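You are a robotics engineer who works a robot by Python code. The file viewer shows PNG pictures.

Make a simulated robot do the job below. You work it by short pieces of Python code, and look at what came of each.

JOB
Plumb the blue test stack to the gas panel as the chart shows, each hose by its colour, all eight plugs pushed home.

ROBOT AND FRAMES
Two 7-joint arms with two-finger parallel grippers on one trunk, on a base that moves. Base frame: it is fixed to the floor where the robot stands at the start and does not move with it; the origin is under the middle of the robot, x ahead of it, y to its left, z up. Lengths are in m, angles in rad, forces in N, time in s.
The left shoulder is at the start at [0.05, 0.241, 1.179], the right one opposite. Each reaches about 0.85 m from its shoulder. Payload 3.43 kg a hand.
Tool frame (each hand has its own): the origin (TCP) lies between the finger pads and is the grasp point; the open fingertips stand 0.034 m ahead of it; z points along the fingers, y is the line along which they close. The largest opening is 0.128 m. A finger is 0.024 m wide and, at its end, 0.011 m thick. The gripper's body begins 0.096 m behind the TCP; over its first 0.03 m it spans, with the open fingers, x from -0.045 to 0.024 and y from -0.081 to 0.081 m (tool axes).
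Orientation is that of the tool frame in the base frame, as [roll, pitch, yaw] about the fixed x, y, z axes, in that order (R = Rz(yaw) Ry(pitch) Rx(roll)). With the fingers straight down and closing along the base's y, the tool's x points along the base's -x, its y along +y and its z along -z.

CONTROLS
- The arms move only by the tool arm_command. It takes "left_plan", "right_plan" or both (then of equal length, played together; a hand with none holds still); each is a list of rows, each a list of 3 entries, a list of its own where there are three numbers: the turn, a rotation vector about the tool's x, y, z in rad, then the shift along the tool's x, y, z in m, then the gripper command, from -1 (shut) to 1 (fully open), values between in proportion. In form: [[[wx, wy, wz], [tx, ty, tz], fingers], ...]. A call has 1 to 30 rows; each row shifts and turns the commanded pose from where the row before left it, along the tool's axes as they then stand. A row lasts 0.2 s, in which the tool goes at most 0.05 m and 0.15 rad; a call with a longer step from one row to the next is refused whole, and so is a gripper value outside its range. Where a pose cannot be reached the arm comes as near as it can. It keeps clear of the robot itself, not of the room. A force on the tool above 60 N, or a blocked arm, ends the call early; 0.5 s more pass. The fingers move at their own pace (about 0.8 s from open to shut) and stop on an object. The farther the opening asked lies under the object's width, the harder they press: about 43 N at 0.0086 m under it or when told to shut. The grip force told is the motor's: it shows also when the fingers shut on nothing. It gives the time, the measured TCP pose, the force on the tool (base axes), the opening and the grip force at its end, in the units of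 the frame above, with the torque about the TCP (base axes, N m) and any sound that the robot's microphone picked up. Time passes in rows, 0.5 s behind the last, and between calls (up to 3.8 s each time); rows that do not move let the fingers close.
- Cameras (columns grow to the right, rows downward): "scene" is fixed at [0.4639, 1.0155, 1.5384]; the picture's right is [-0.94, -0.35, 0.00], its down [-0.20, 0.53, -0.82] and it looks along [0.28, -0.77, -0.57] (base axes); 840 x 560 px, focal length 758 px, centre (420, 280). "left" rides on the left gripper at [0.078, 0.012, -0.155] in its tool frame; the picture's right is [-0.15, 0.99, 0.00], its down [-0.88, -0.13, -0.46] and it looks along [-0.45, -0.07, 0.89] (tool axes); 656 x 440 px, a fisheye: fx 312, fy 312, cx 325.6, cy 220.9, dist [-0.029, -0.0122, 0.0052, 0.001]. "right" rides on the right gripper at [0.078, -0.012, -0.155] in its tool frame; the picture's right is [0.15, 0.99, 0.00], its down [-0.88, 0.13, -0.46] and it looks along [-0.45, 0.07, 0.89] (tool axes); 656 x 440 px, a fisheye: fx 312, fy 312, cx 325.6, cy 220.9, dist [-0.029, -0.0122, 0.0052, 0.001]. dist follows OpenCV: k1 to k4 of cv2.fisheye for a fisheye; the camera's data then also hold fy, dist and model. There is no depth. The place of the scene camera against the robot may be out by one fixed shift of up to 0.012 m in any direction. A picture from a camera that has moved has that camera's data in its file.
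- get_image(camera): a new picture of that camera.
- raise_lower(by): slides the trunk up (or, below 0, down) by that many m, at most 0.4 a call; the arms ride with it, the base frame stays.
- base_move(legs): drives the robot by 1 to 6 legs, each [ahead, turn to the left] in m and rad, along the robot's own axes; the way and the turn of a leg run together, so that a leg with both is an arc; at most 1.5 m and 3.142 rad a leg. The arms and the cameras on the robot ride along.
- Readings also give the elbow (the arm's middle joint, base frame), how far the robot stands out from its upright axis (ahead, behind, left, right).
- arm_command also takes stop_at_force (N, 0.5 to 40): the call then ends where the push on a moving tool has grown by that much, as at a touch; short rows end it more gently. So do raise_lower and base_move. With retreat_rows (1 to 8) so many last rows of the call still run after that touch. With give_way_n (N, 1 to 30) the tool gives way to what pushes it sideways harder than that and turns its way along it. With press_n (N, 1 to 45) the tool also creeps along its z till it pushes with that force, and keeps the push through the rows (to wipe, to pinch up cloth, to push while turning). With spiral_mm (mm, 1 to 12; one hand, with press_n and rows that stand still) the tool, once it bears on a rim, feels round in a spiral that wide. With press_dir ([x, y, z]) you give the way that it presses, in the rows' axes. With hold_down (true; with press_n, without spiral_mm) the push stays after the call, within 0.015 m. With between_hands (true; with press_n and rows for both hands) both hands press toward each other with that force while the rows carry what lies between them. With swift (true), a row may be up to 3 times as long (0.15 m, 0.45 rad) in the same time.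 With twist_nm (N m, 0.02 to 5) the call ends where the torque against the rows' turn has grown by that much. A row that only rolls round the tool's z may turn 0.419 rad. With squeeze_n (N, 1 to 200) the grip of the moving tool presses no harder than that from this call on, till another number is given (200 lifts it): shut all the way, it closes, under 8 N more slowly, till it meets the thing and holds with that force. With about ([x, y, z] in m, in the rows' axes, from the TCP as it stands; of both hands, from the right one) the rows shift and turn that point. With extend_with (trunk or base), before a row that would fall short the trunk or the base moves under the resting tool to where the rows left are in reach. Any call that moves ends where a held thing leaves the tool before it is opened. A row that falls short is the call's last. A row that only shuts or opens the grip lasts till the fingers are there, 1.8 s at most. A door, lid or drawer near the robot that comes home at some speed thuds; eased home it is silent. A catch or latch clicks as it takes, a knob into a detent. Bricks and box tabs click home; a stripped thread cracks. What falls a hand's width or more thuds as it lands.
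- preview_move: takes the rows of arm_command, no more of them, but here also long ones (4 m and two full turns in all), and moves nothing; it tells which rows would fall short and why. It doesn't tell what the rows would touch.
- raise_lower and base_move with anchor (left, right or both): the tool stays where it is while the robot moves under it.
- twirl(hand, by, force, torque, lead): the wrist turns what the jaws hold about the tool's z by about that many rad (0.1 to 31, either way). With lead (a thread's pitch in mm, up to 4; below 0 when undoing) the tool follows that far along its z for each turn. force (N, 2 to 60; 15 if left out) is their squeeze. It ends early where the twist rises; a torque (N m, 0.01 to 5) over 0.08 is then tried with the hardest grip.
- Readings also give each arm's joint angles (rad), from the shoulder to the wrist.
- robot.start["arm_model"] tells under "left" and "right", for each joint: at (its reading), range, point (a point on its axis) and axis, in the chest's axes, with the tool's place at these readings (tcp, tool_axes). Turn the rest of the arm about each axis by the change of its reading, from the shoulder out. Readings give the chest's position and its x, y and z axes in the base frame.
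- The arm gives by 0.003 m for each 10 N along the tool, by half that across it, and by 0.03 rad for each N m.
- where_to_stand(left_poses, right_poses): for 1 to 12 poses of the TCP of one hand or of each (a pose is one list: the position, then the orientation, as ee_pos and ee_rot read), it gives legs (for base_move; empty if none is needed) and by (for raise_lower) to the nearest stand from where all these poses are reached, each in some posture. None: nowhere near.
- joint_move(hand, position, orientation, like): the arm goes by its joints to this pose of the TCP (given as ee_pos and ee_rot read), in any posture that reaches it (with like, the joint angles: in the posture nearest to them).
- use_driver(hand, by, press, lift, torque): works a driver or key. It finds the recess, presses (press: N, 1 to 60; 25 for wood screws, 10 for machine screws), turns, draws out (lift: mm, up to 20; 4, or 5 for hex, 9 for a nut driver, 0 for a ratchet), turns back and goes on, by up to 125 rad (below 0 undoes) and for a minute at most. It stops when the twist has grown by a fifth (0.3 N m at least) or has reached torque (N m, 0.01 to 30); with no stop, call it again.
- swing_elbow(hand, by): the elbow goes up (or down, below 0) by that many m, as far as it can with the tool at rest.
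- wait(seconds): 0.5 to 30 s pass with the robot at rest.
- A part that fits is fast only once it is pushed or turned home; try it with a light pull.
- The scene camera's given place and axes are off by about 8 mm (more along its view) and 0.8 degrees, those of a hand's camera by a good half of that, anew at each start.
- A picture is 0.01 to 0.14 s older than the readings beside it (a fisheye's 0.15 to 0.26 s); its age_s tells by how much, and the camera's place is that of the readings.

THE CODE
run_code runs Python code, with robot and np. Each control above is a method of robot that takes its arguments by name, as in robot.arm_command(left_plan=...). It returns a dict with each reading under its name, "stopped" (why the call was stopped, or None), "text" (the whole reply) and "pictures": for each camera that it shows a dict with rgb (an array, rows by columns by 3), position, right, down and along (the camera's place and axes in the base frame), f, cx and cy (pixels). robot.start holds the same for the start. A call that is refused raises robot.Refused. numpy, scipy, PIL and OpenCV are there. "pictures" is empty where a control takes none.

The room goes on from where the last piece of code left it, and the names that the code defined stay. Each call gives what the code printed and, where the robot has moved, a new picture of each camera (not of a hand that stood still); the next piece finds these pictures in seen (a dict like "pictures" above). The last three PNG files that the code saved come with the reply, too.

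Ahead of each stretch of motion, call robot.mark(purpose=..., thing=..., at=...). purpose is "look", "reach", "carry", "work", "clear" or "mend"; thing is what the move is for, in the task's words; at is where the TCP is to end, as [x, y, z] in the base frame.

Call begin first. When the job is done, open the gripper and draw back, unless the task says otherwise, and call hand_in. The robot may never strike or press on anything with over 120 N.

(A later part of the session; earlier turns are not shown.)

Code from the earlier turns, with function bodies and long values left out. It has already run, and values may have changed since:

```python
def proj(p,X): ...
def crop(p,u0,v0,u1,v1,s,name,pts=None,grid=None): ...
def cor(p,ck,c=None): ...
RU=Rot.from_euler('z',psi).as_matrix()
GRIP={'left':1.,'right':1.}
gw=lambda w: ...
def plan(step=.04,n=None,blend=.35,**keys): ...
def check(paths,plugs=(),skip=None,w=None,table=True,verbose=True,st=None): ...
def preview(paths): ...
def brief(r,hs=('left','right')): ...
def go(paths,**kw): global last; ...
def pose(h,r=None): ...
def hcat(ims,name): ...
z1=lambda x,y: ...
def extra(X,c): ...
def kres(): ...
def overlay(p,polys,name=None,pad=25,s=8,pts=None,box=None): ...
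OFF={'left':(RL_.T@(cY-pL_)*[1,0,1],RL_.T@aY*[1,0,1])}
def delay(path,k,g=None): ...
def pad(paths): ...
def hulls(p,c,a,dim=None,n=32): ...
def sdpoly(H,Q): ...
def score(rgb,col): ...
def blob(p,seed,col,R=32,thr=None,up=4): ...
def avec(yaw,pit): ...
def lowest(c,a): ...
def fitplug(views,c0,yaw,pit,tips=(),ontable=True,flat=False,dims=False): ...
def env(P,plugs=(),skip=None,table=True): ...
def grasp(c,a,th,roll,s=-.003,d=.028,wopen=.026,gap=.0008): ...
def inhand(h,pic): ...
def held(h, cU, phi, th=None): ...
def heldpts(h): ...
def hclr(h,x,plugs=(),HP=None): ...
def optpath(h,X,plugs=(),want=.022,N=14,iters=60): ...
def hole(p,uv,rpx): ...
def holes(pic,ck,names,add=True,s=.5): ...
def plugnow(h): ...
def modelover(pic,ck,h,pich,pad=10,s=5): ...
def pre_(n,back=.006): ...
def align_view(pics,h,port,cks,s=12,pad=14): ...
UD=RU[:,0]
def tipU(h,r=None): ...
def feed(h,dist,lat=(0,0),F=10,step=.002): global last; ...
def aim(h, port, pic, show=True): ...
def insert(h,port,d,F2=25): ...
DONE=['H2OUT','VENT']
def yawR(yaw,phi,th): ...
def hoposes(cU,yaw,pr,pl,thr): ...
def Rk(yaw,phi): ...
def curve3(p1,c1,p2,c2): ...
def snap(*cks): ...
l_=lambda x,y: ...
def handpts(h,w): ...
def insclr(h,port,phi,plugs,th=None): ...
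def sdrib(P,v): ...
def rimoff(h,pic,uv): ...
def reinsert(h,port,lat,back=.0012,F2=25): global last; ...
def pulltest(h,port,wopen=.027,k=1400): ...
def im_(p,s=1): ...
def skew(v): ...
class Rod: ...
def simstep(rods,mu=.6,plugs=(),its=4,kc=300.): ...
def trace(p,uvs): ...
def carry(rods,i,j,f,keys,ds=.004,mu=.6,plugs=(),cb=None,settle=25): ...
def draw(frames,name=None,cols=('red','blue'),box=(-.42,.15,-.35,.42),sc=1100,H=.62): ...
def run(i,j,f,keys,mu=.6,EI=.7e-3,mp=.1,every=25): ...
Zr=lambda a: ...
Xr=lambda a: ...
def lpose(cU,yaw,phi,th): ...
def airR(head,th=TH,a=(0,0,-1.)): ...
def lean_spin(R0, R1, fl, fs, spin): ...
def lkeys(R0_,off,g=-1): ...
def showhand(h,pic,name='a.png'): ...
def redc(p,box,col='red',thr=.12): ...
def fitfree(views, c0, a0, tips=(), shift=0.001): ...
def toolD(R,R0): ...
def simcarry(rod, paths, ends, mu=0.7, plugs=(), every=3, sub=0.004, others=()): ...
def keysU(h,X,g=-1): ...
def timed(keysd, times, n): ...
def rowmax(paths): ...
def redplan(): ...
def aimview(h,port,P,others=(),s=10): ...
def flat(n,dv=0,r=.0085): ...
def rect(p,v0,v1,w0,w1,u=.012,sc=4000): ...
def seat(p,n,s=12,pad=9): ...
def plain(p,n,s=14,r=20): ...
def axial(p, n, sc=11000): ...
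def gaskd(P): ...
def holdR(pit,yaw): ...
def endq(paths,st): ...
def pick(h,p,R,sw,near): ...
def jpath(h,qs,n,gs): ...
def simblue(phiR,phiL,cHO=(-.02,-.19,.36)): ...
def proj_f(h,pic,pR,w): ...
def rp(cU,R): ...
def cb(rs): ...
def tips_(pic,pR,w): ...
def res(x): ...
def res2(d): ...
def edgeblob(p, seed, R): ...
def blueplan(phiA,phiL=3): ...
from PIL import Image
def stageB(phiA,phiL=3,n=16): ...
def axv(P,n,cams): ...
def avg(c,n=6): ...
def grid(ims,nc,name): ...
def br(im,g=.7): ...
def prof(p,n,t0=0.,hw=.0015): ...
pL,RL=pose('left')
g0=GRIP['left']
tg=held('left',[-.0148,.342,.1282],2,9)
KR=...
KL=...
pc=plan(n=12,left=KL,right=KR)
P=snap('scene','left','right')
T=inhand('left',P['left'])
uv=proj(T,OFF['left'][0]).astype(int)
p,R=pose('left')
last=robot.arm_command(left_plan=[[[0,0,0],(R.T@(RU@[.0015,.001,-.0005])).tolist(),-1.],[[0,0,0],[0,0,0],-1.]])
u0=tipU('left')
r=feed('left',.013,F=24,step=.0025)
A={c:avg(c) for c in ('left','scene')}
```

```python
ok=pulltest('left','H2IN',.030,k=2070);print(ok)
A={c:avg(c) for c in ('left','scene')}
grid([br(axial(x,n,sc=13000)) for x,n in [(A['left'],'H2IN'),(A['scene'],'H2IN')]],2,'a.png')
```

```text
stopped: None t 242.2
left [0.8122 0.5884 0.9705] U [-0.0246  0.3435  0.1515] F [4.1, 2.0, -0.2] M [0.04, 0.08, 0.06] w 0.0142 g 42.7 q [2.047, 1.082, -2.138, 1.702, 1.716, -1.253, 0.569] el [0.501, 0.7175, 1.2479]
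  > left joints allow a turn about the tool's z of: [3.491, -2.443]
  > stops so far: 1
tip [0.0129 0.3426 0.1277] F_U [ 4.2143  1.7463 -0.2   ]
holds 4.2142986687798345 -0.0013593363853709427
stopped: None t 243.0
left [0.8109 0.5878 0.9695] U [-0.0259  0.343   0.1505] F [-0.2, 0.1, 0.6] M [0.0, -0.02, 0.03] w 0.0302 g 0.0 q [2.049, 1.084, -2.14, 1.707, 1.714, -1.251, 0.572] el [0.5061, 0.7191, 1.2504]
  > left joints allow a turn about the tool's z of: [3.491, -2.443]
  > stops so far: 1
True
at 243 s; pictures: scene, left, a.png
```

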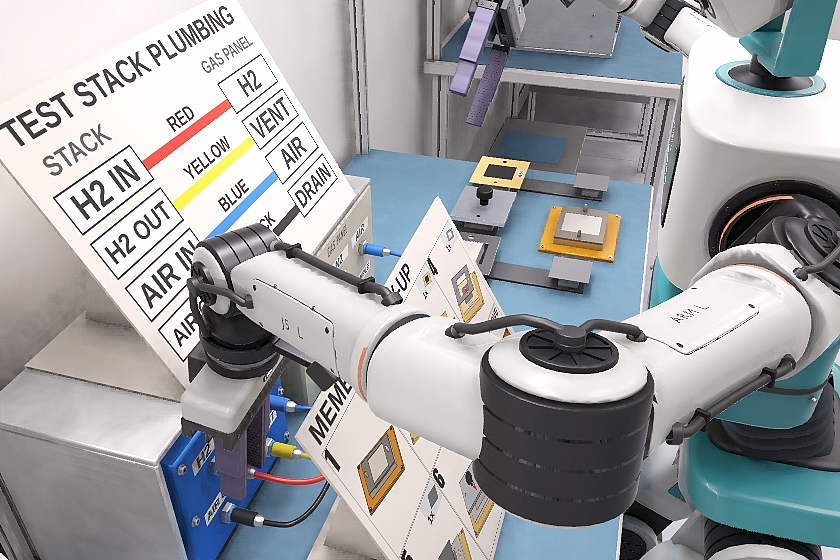

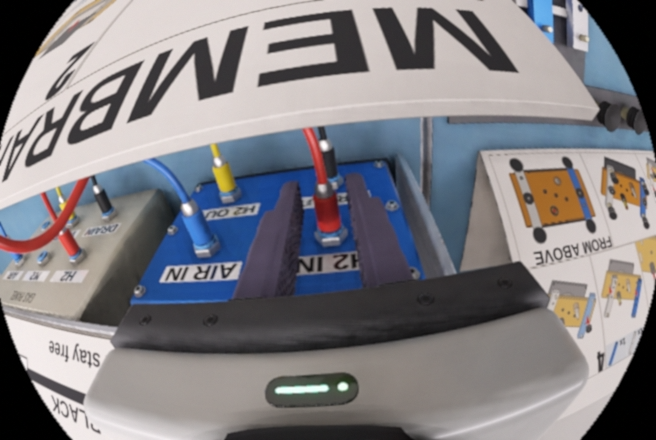

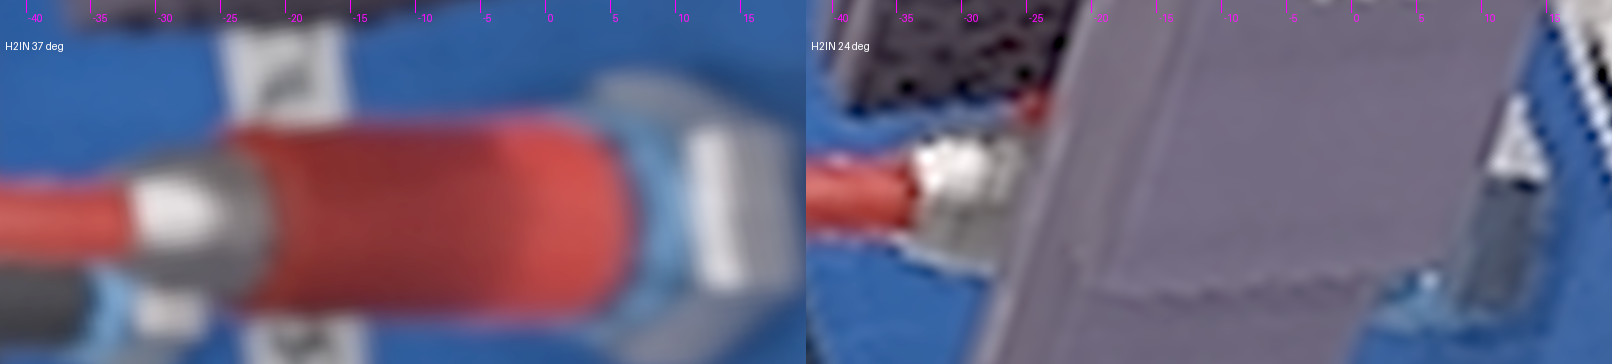

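```python
pL,RL=pose('left');g0=GRIP['left']
KL=[(pL-RL[:,2]*.035,RL,g0),(*held('left',[-.04,.342,.23],2,9),gw(.06)),(*held('left',[-.055,.342,.31],2,9),gw(.11)),(*held('left',[-.085,.342,.345],2,9),1.)]
pd=plan(step=.035,left=KL);print(rowmax(pd));check(pd,plugs=DONE,w=.03);preview(pd)
```

```text
{'left': (np.float64(0.002), np.float64(0.032))}
l 0 [-0.025  0.344  0.152] body 0.025 card fing 0.005 plugs arm 0.072 card e 0.000 [ 2.05  1.08 -2.14  1.7   1.71 -1.25  0.57]
l 1 [-0.027  0.344  0.165] body 0.035 pchart fing 0.005 plugs arm 0.083 card e 0.000 [ 2.07  1.09 -2.13  1.71  1.73 -1.28  0.57]
l 2 [-0.032  0.345  0.194] body 0.048 card fing 0.025 plugs arm 0.108 card e 0.000 [ 2.13  1.1  -2.11  1.72  1.75 -1.35  0.56]
l 3 [-0.04   0.344  0.225] body 0.062 card fing 0.035 unit arm 0.136 card e 0.000 [ 2.19  1.11 -2.09  1.73  1.78 -1.43  0.57]
l 4 [-0.048  0.343  0.256] body 0.086 card fing 0.042 unit arm 0.163 card e 0.000 [ 2.25  1.11 -2.06  1.72  1.82 -1.51  0.57]
l 5 [-0.054  0.343  0.288] body 0.114 card fing 0.052 card arm 0.187 pchart e 0.000 [ 2.31  1.1  -2.03  1.7   1.86 -1.58  0.57]
l 6 [-0.06   0.343  0.32 ] body 0.140 pchart fing 0.053 card arm 0.208 pchart e 0.000 [ 2.36  1.08 -2.01  1.67  1.89 -1.65  0.56]
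l 7 [-0.074  0.343  0.347] body 0.167 pchart fing 0.058 card arm 0.235 pchart e 0.000 [ 2.41  1.08 -1.98  1.66  1.92 -1.72  0.57]
l 8 [-0.087  0.343  0.363] body 0.186 pchart fing 0.065 card arm 0.248 card e 0.000 [ 2.45  1.09 -1.97  1.68  1.94 -1.77  0.58]
l 9 [-0.092  0.343  0.369] body 0.192 card fing 0.069 card arm 0.253 card e 0.000 [ 2.47  1.1  -1.96  1.68  1.95 -1.79  0.59]
left min body 0.025 fing 0.005 arm 0.072 ikerr 0.0000 end q [ 2.47  1.1  -1.96  1.68  1.95 -1.79  0.59] elbow [0.4608 0.7169 1.305 ]
9 rows: every row is in reach
at 243 s; pictures: scene
```

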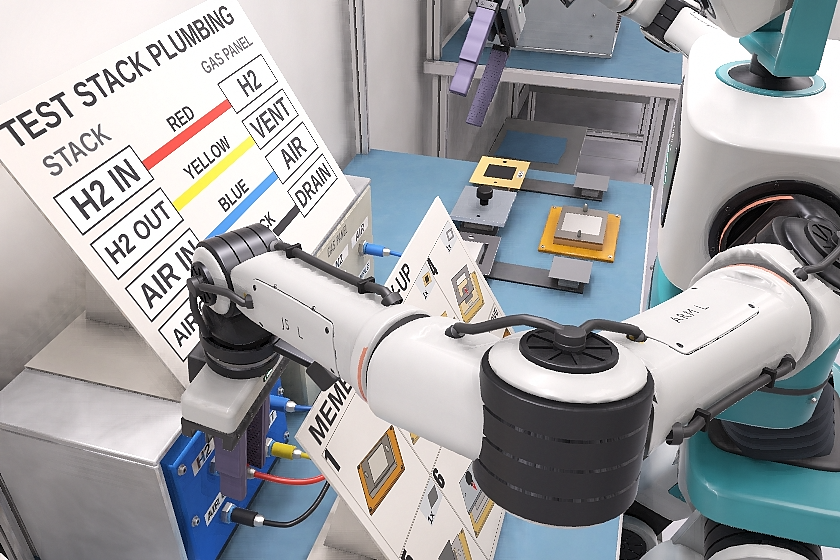

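```python
robot.mark(purpose='clear',thing='left hand away from the plumbed test stack',at=pd['left'][-1][0].tolist())
r=go(pd)
A={c:avg(c) for c in ('left','right','scene')}
grid([br(axial(A[c],n,sc=13000)) for c,n in [('scene','H2IN'),('scene','AIRIN'),('scene','H2OUT'),('scene','AIROUT'),('scene','H2'),('scene','AIR'),('right','VENT'),('scene','DRAIN')]],2,'a.png')
crop(A['right'],250,60,530,220,6,'b.png')
s0=robot.start['pictures']['scene']['rgb']
hcat([Image.fromarray(s0),Image.fromarray(A['scene']['rgb'])],'c.png')
```

```text
stopped: None t 245.2
left [0.7443 0.5853 1.191 ] U [-0.0926  0.3446  0.372 ] F [0.7, 0.1, -0.1] M [-0.01, 0.0, -0.01] w 0.128 g 0.1 q [2.468, 1.077, -1.948, 1.651, 1.963, -1.815, 0.579] el [0.4632, 0.7135, 1.301]
  > left joints allow a turn about the tool's z of: [3.665, -2.443]
  > stops so far: 1
left err [-0.0002  0.0017  0.0031] [-0.001  0.005 -0.002]
at 245 s; pictures: scene, left, a.png, b.png, c.png
```

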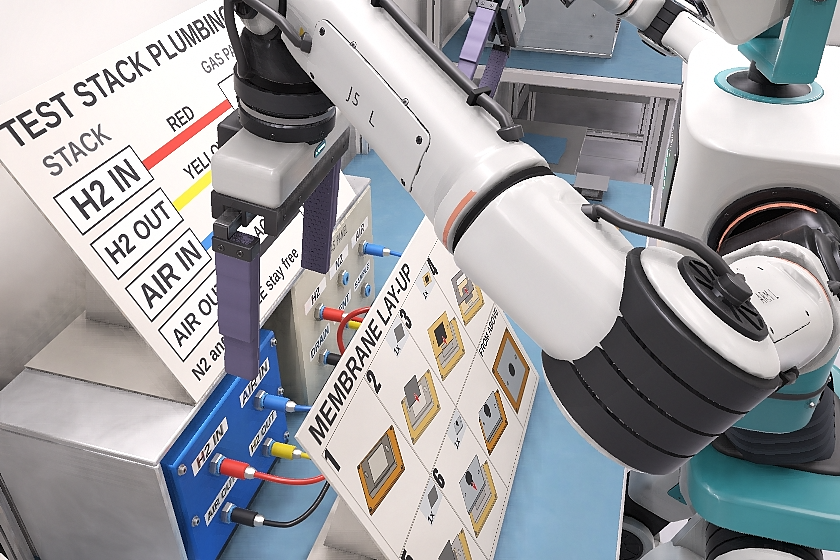

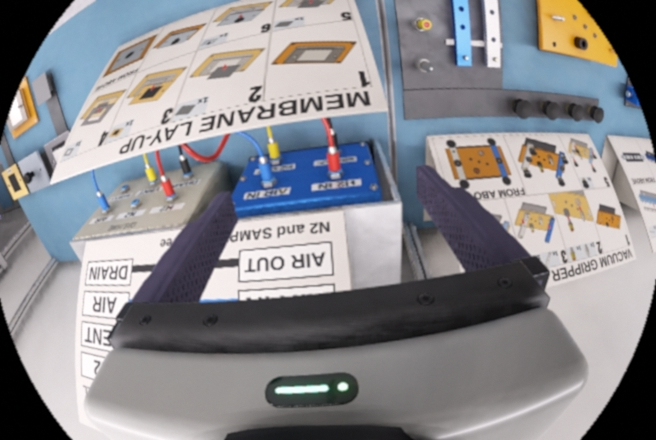

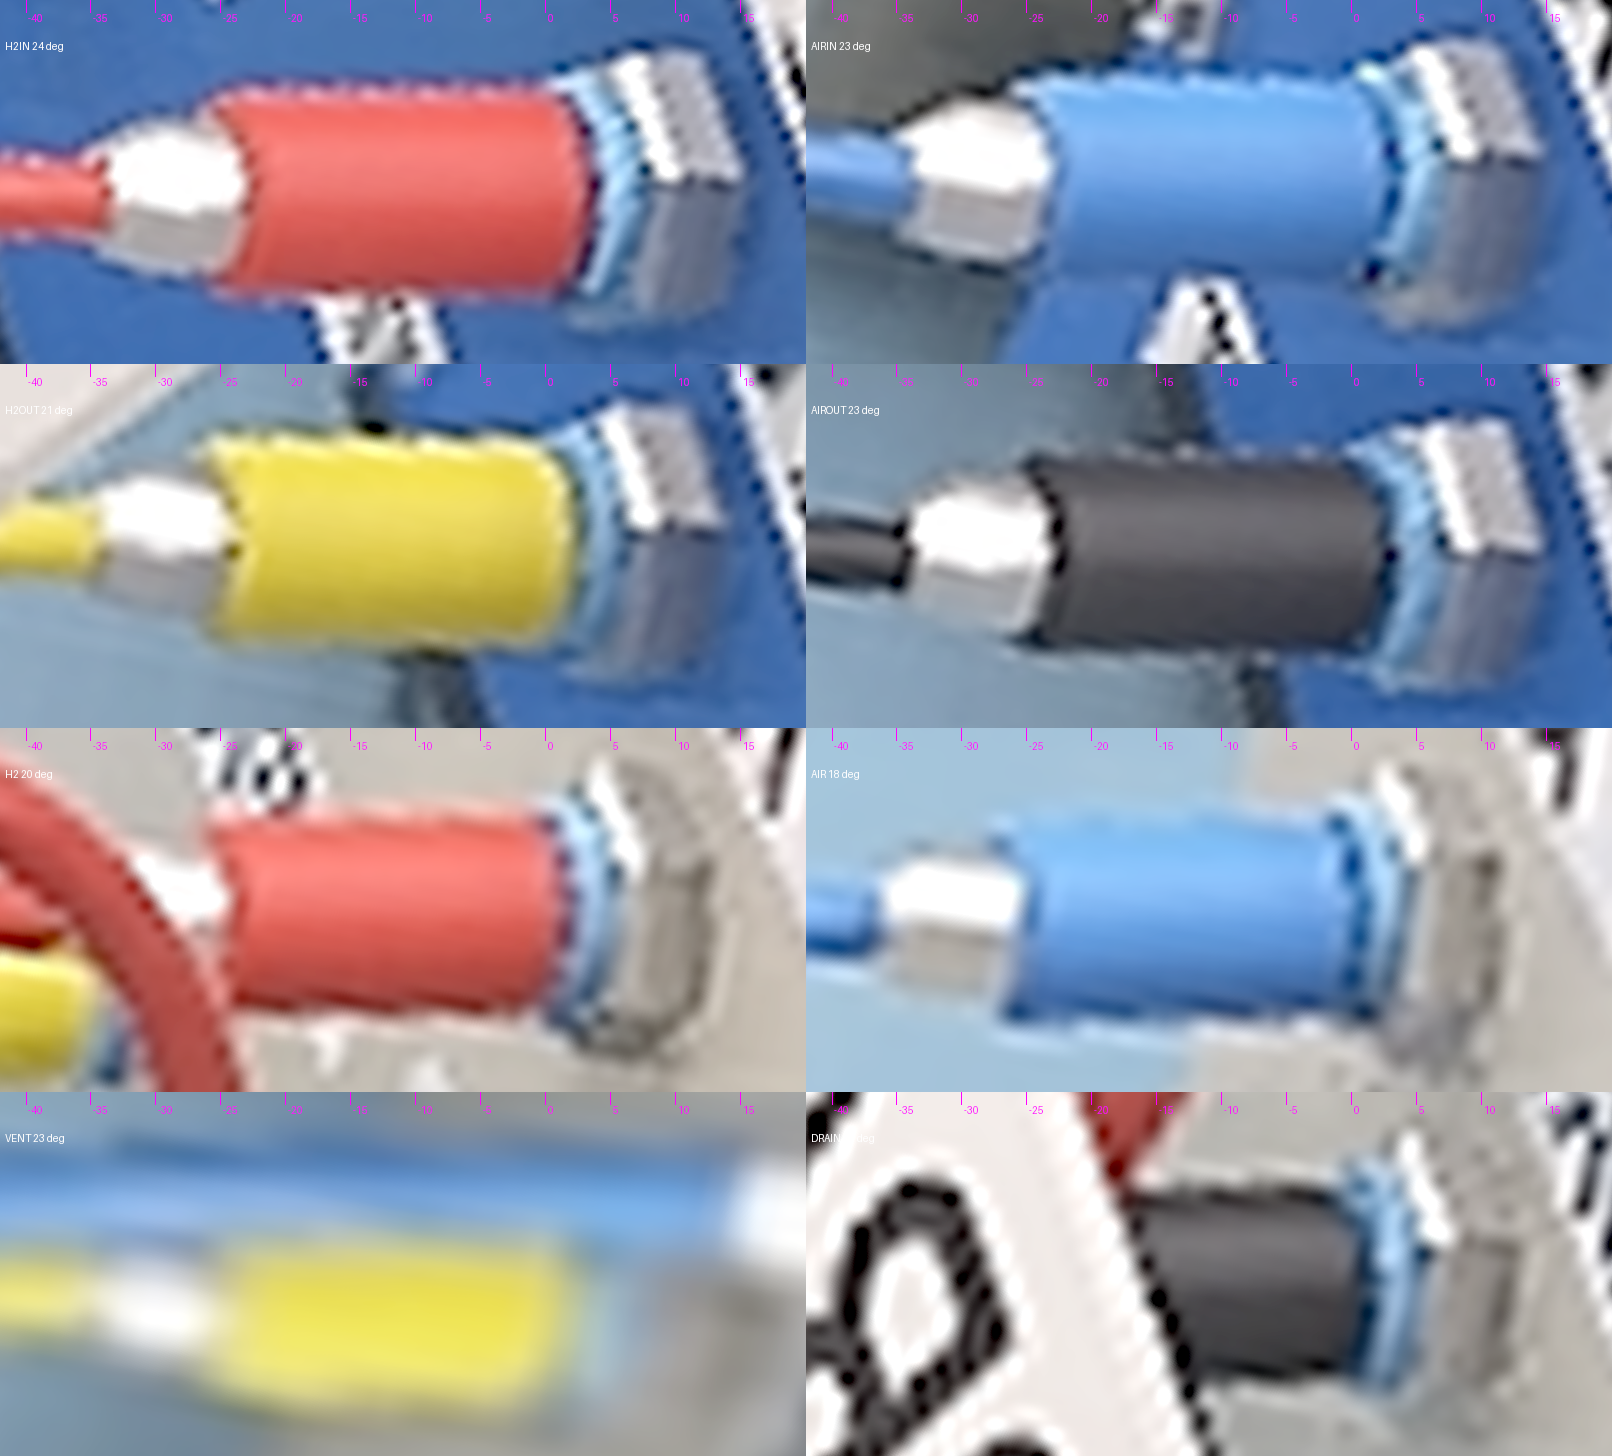

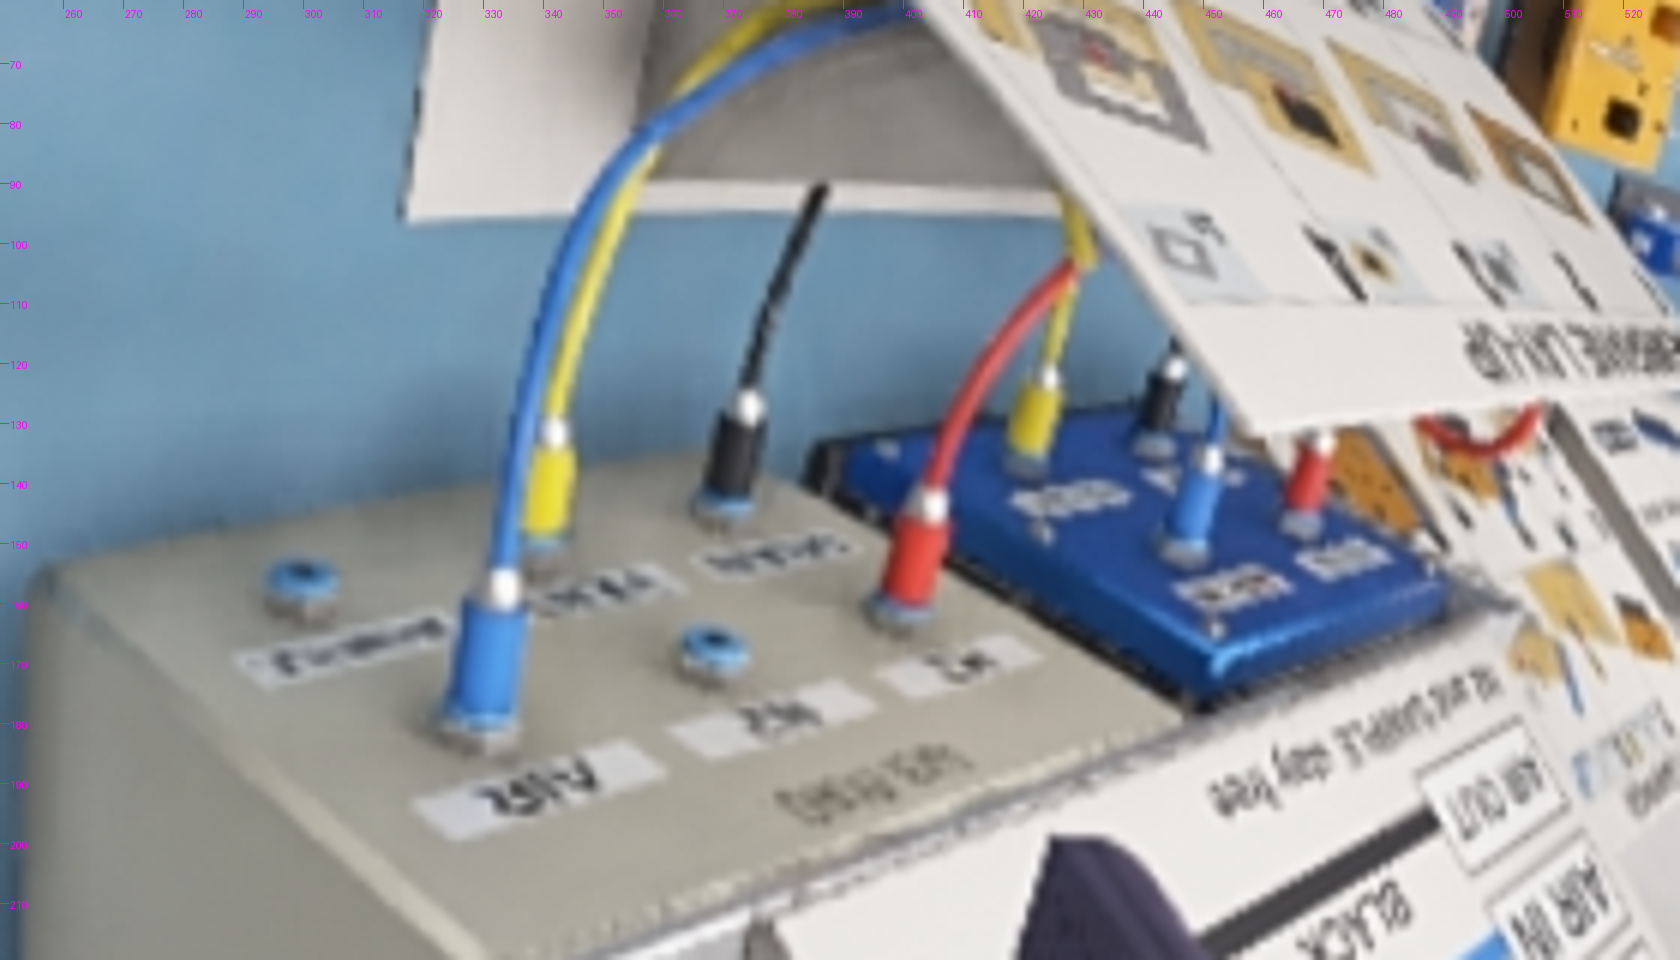

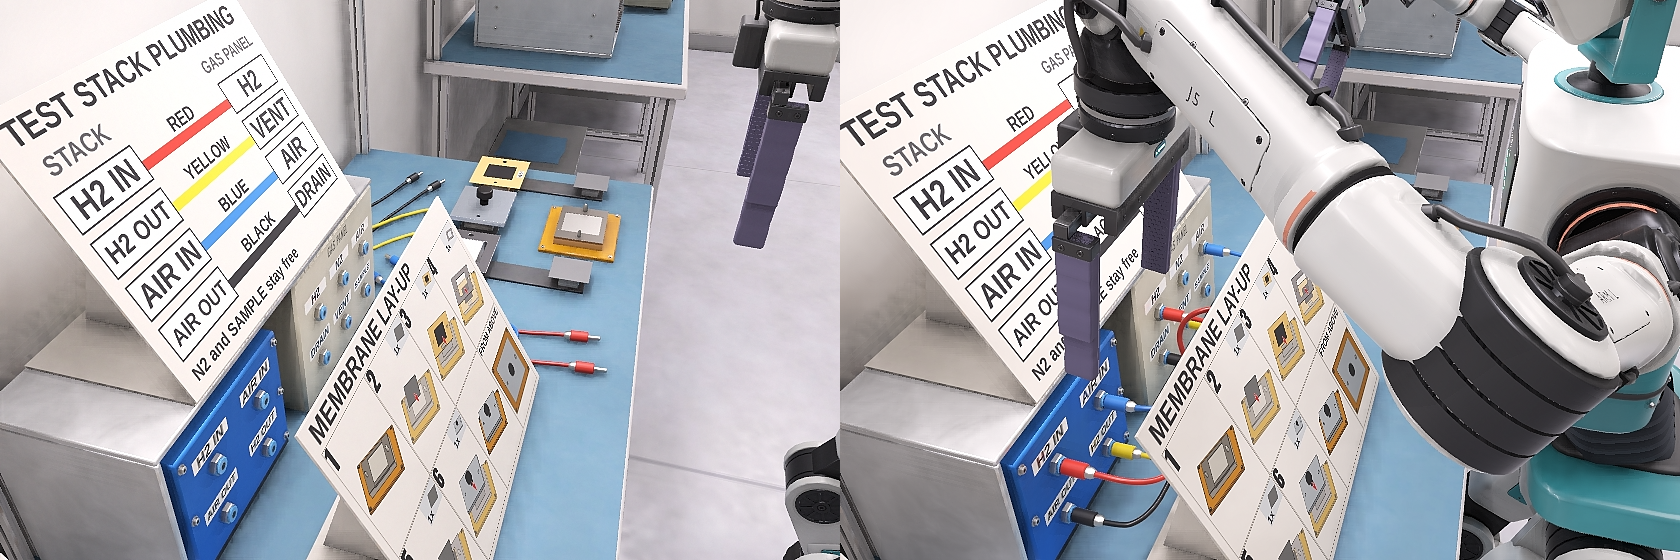

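Request:
hand_in()

```text
Handed in.
```

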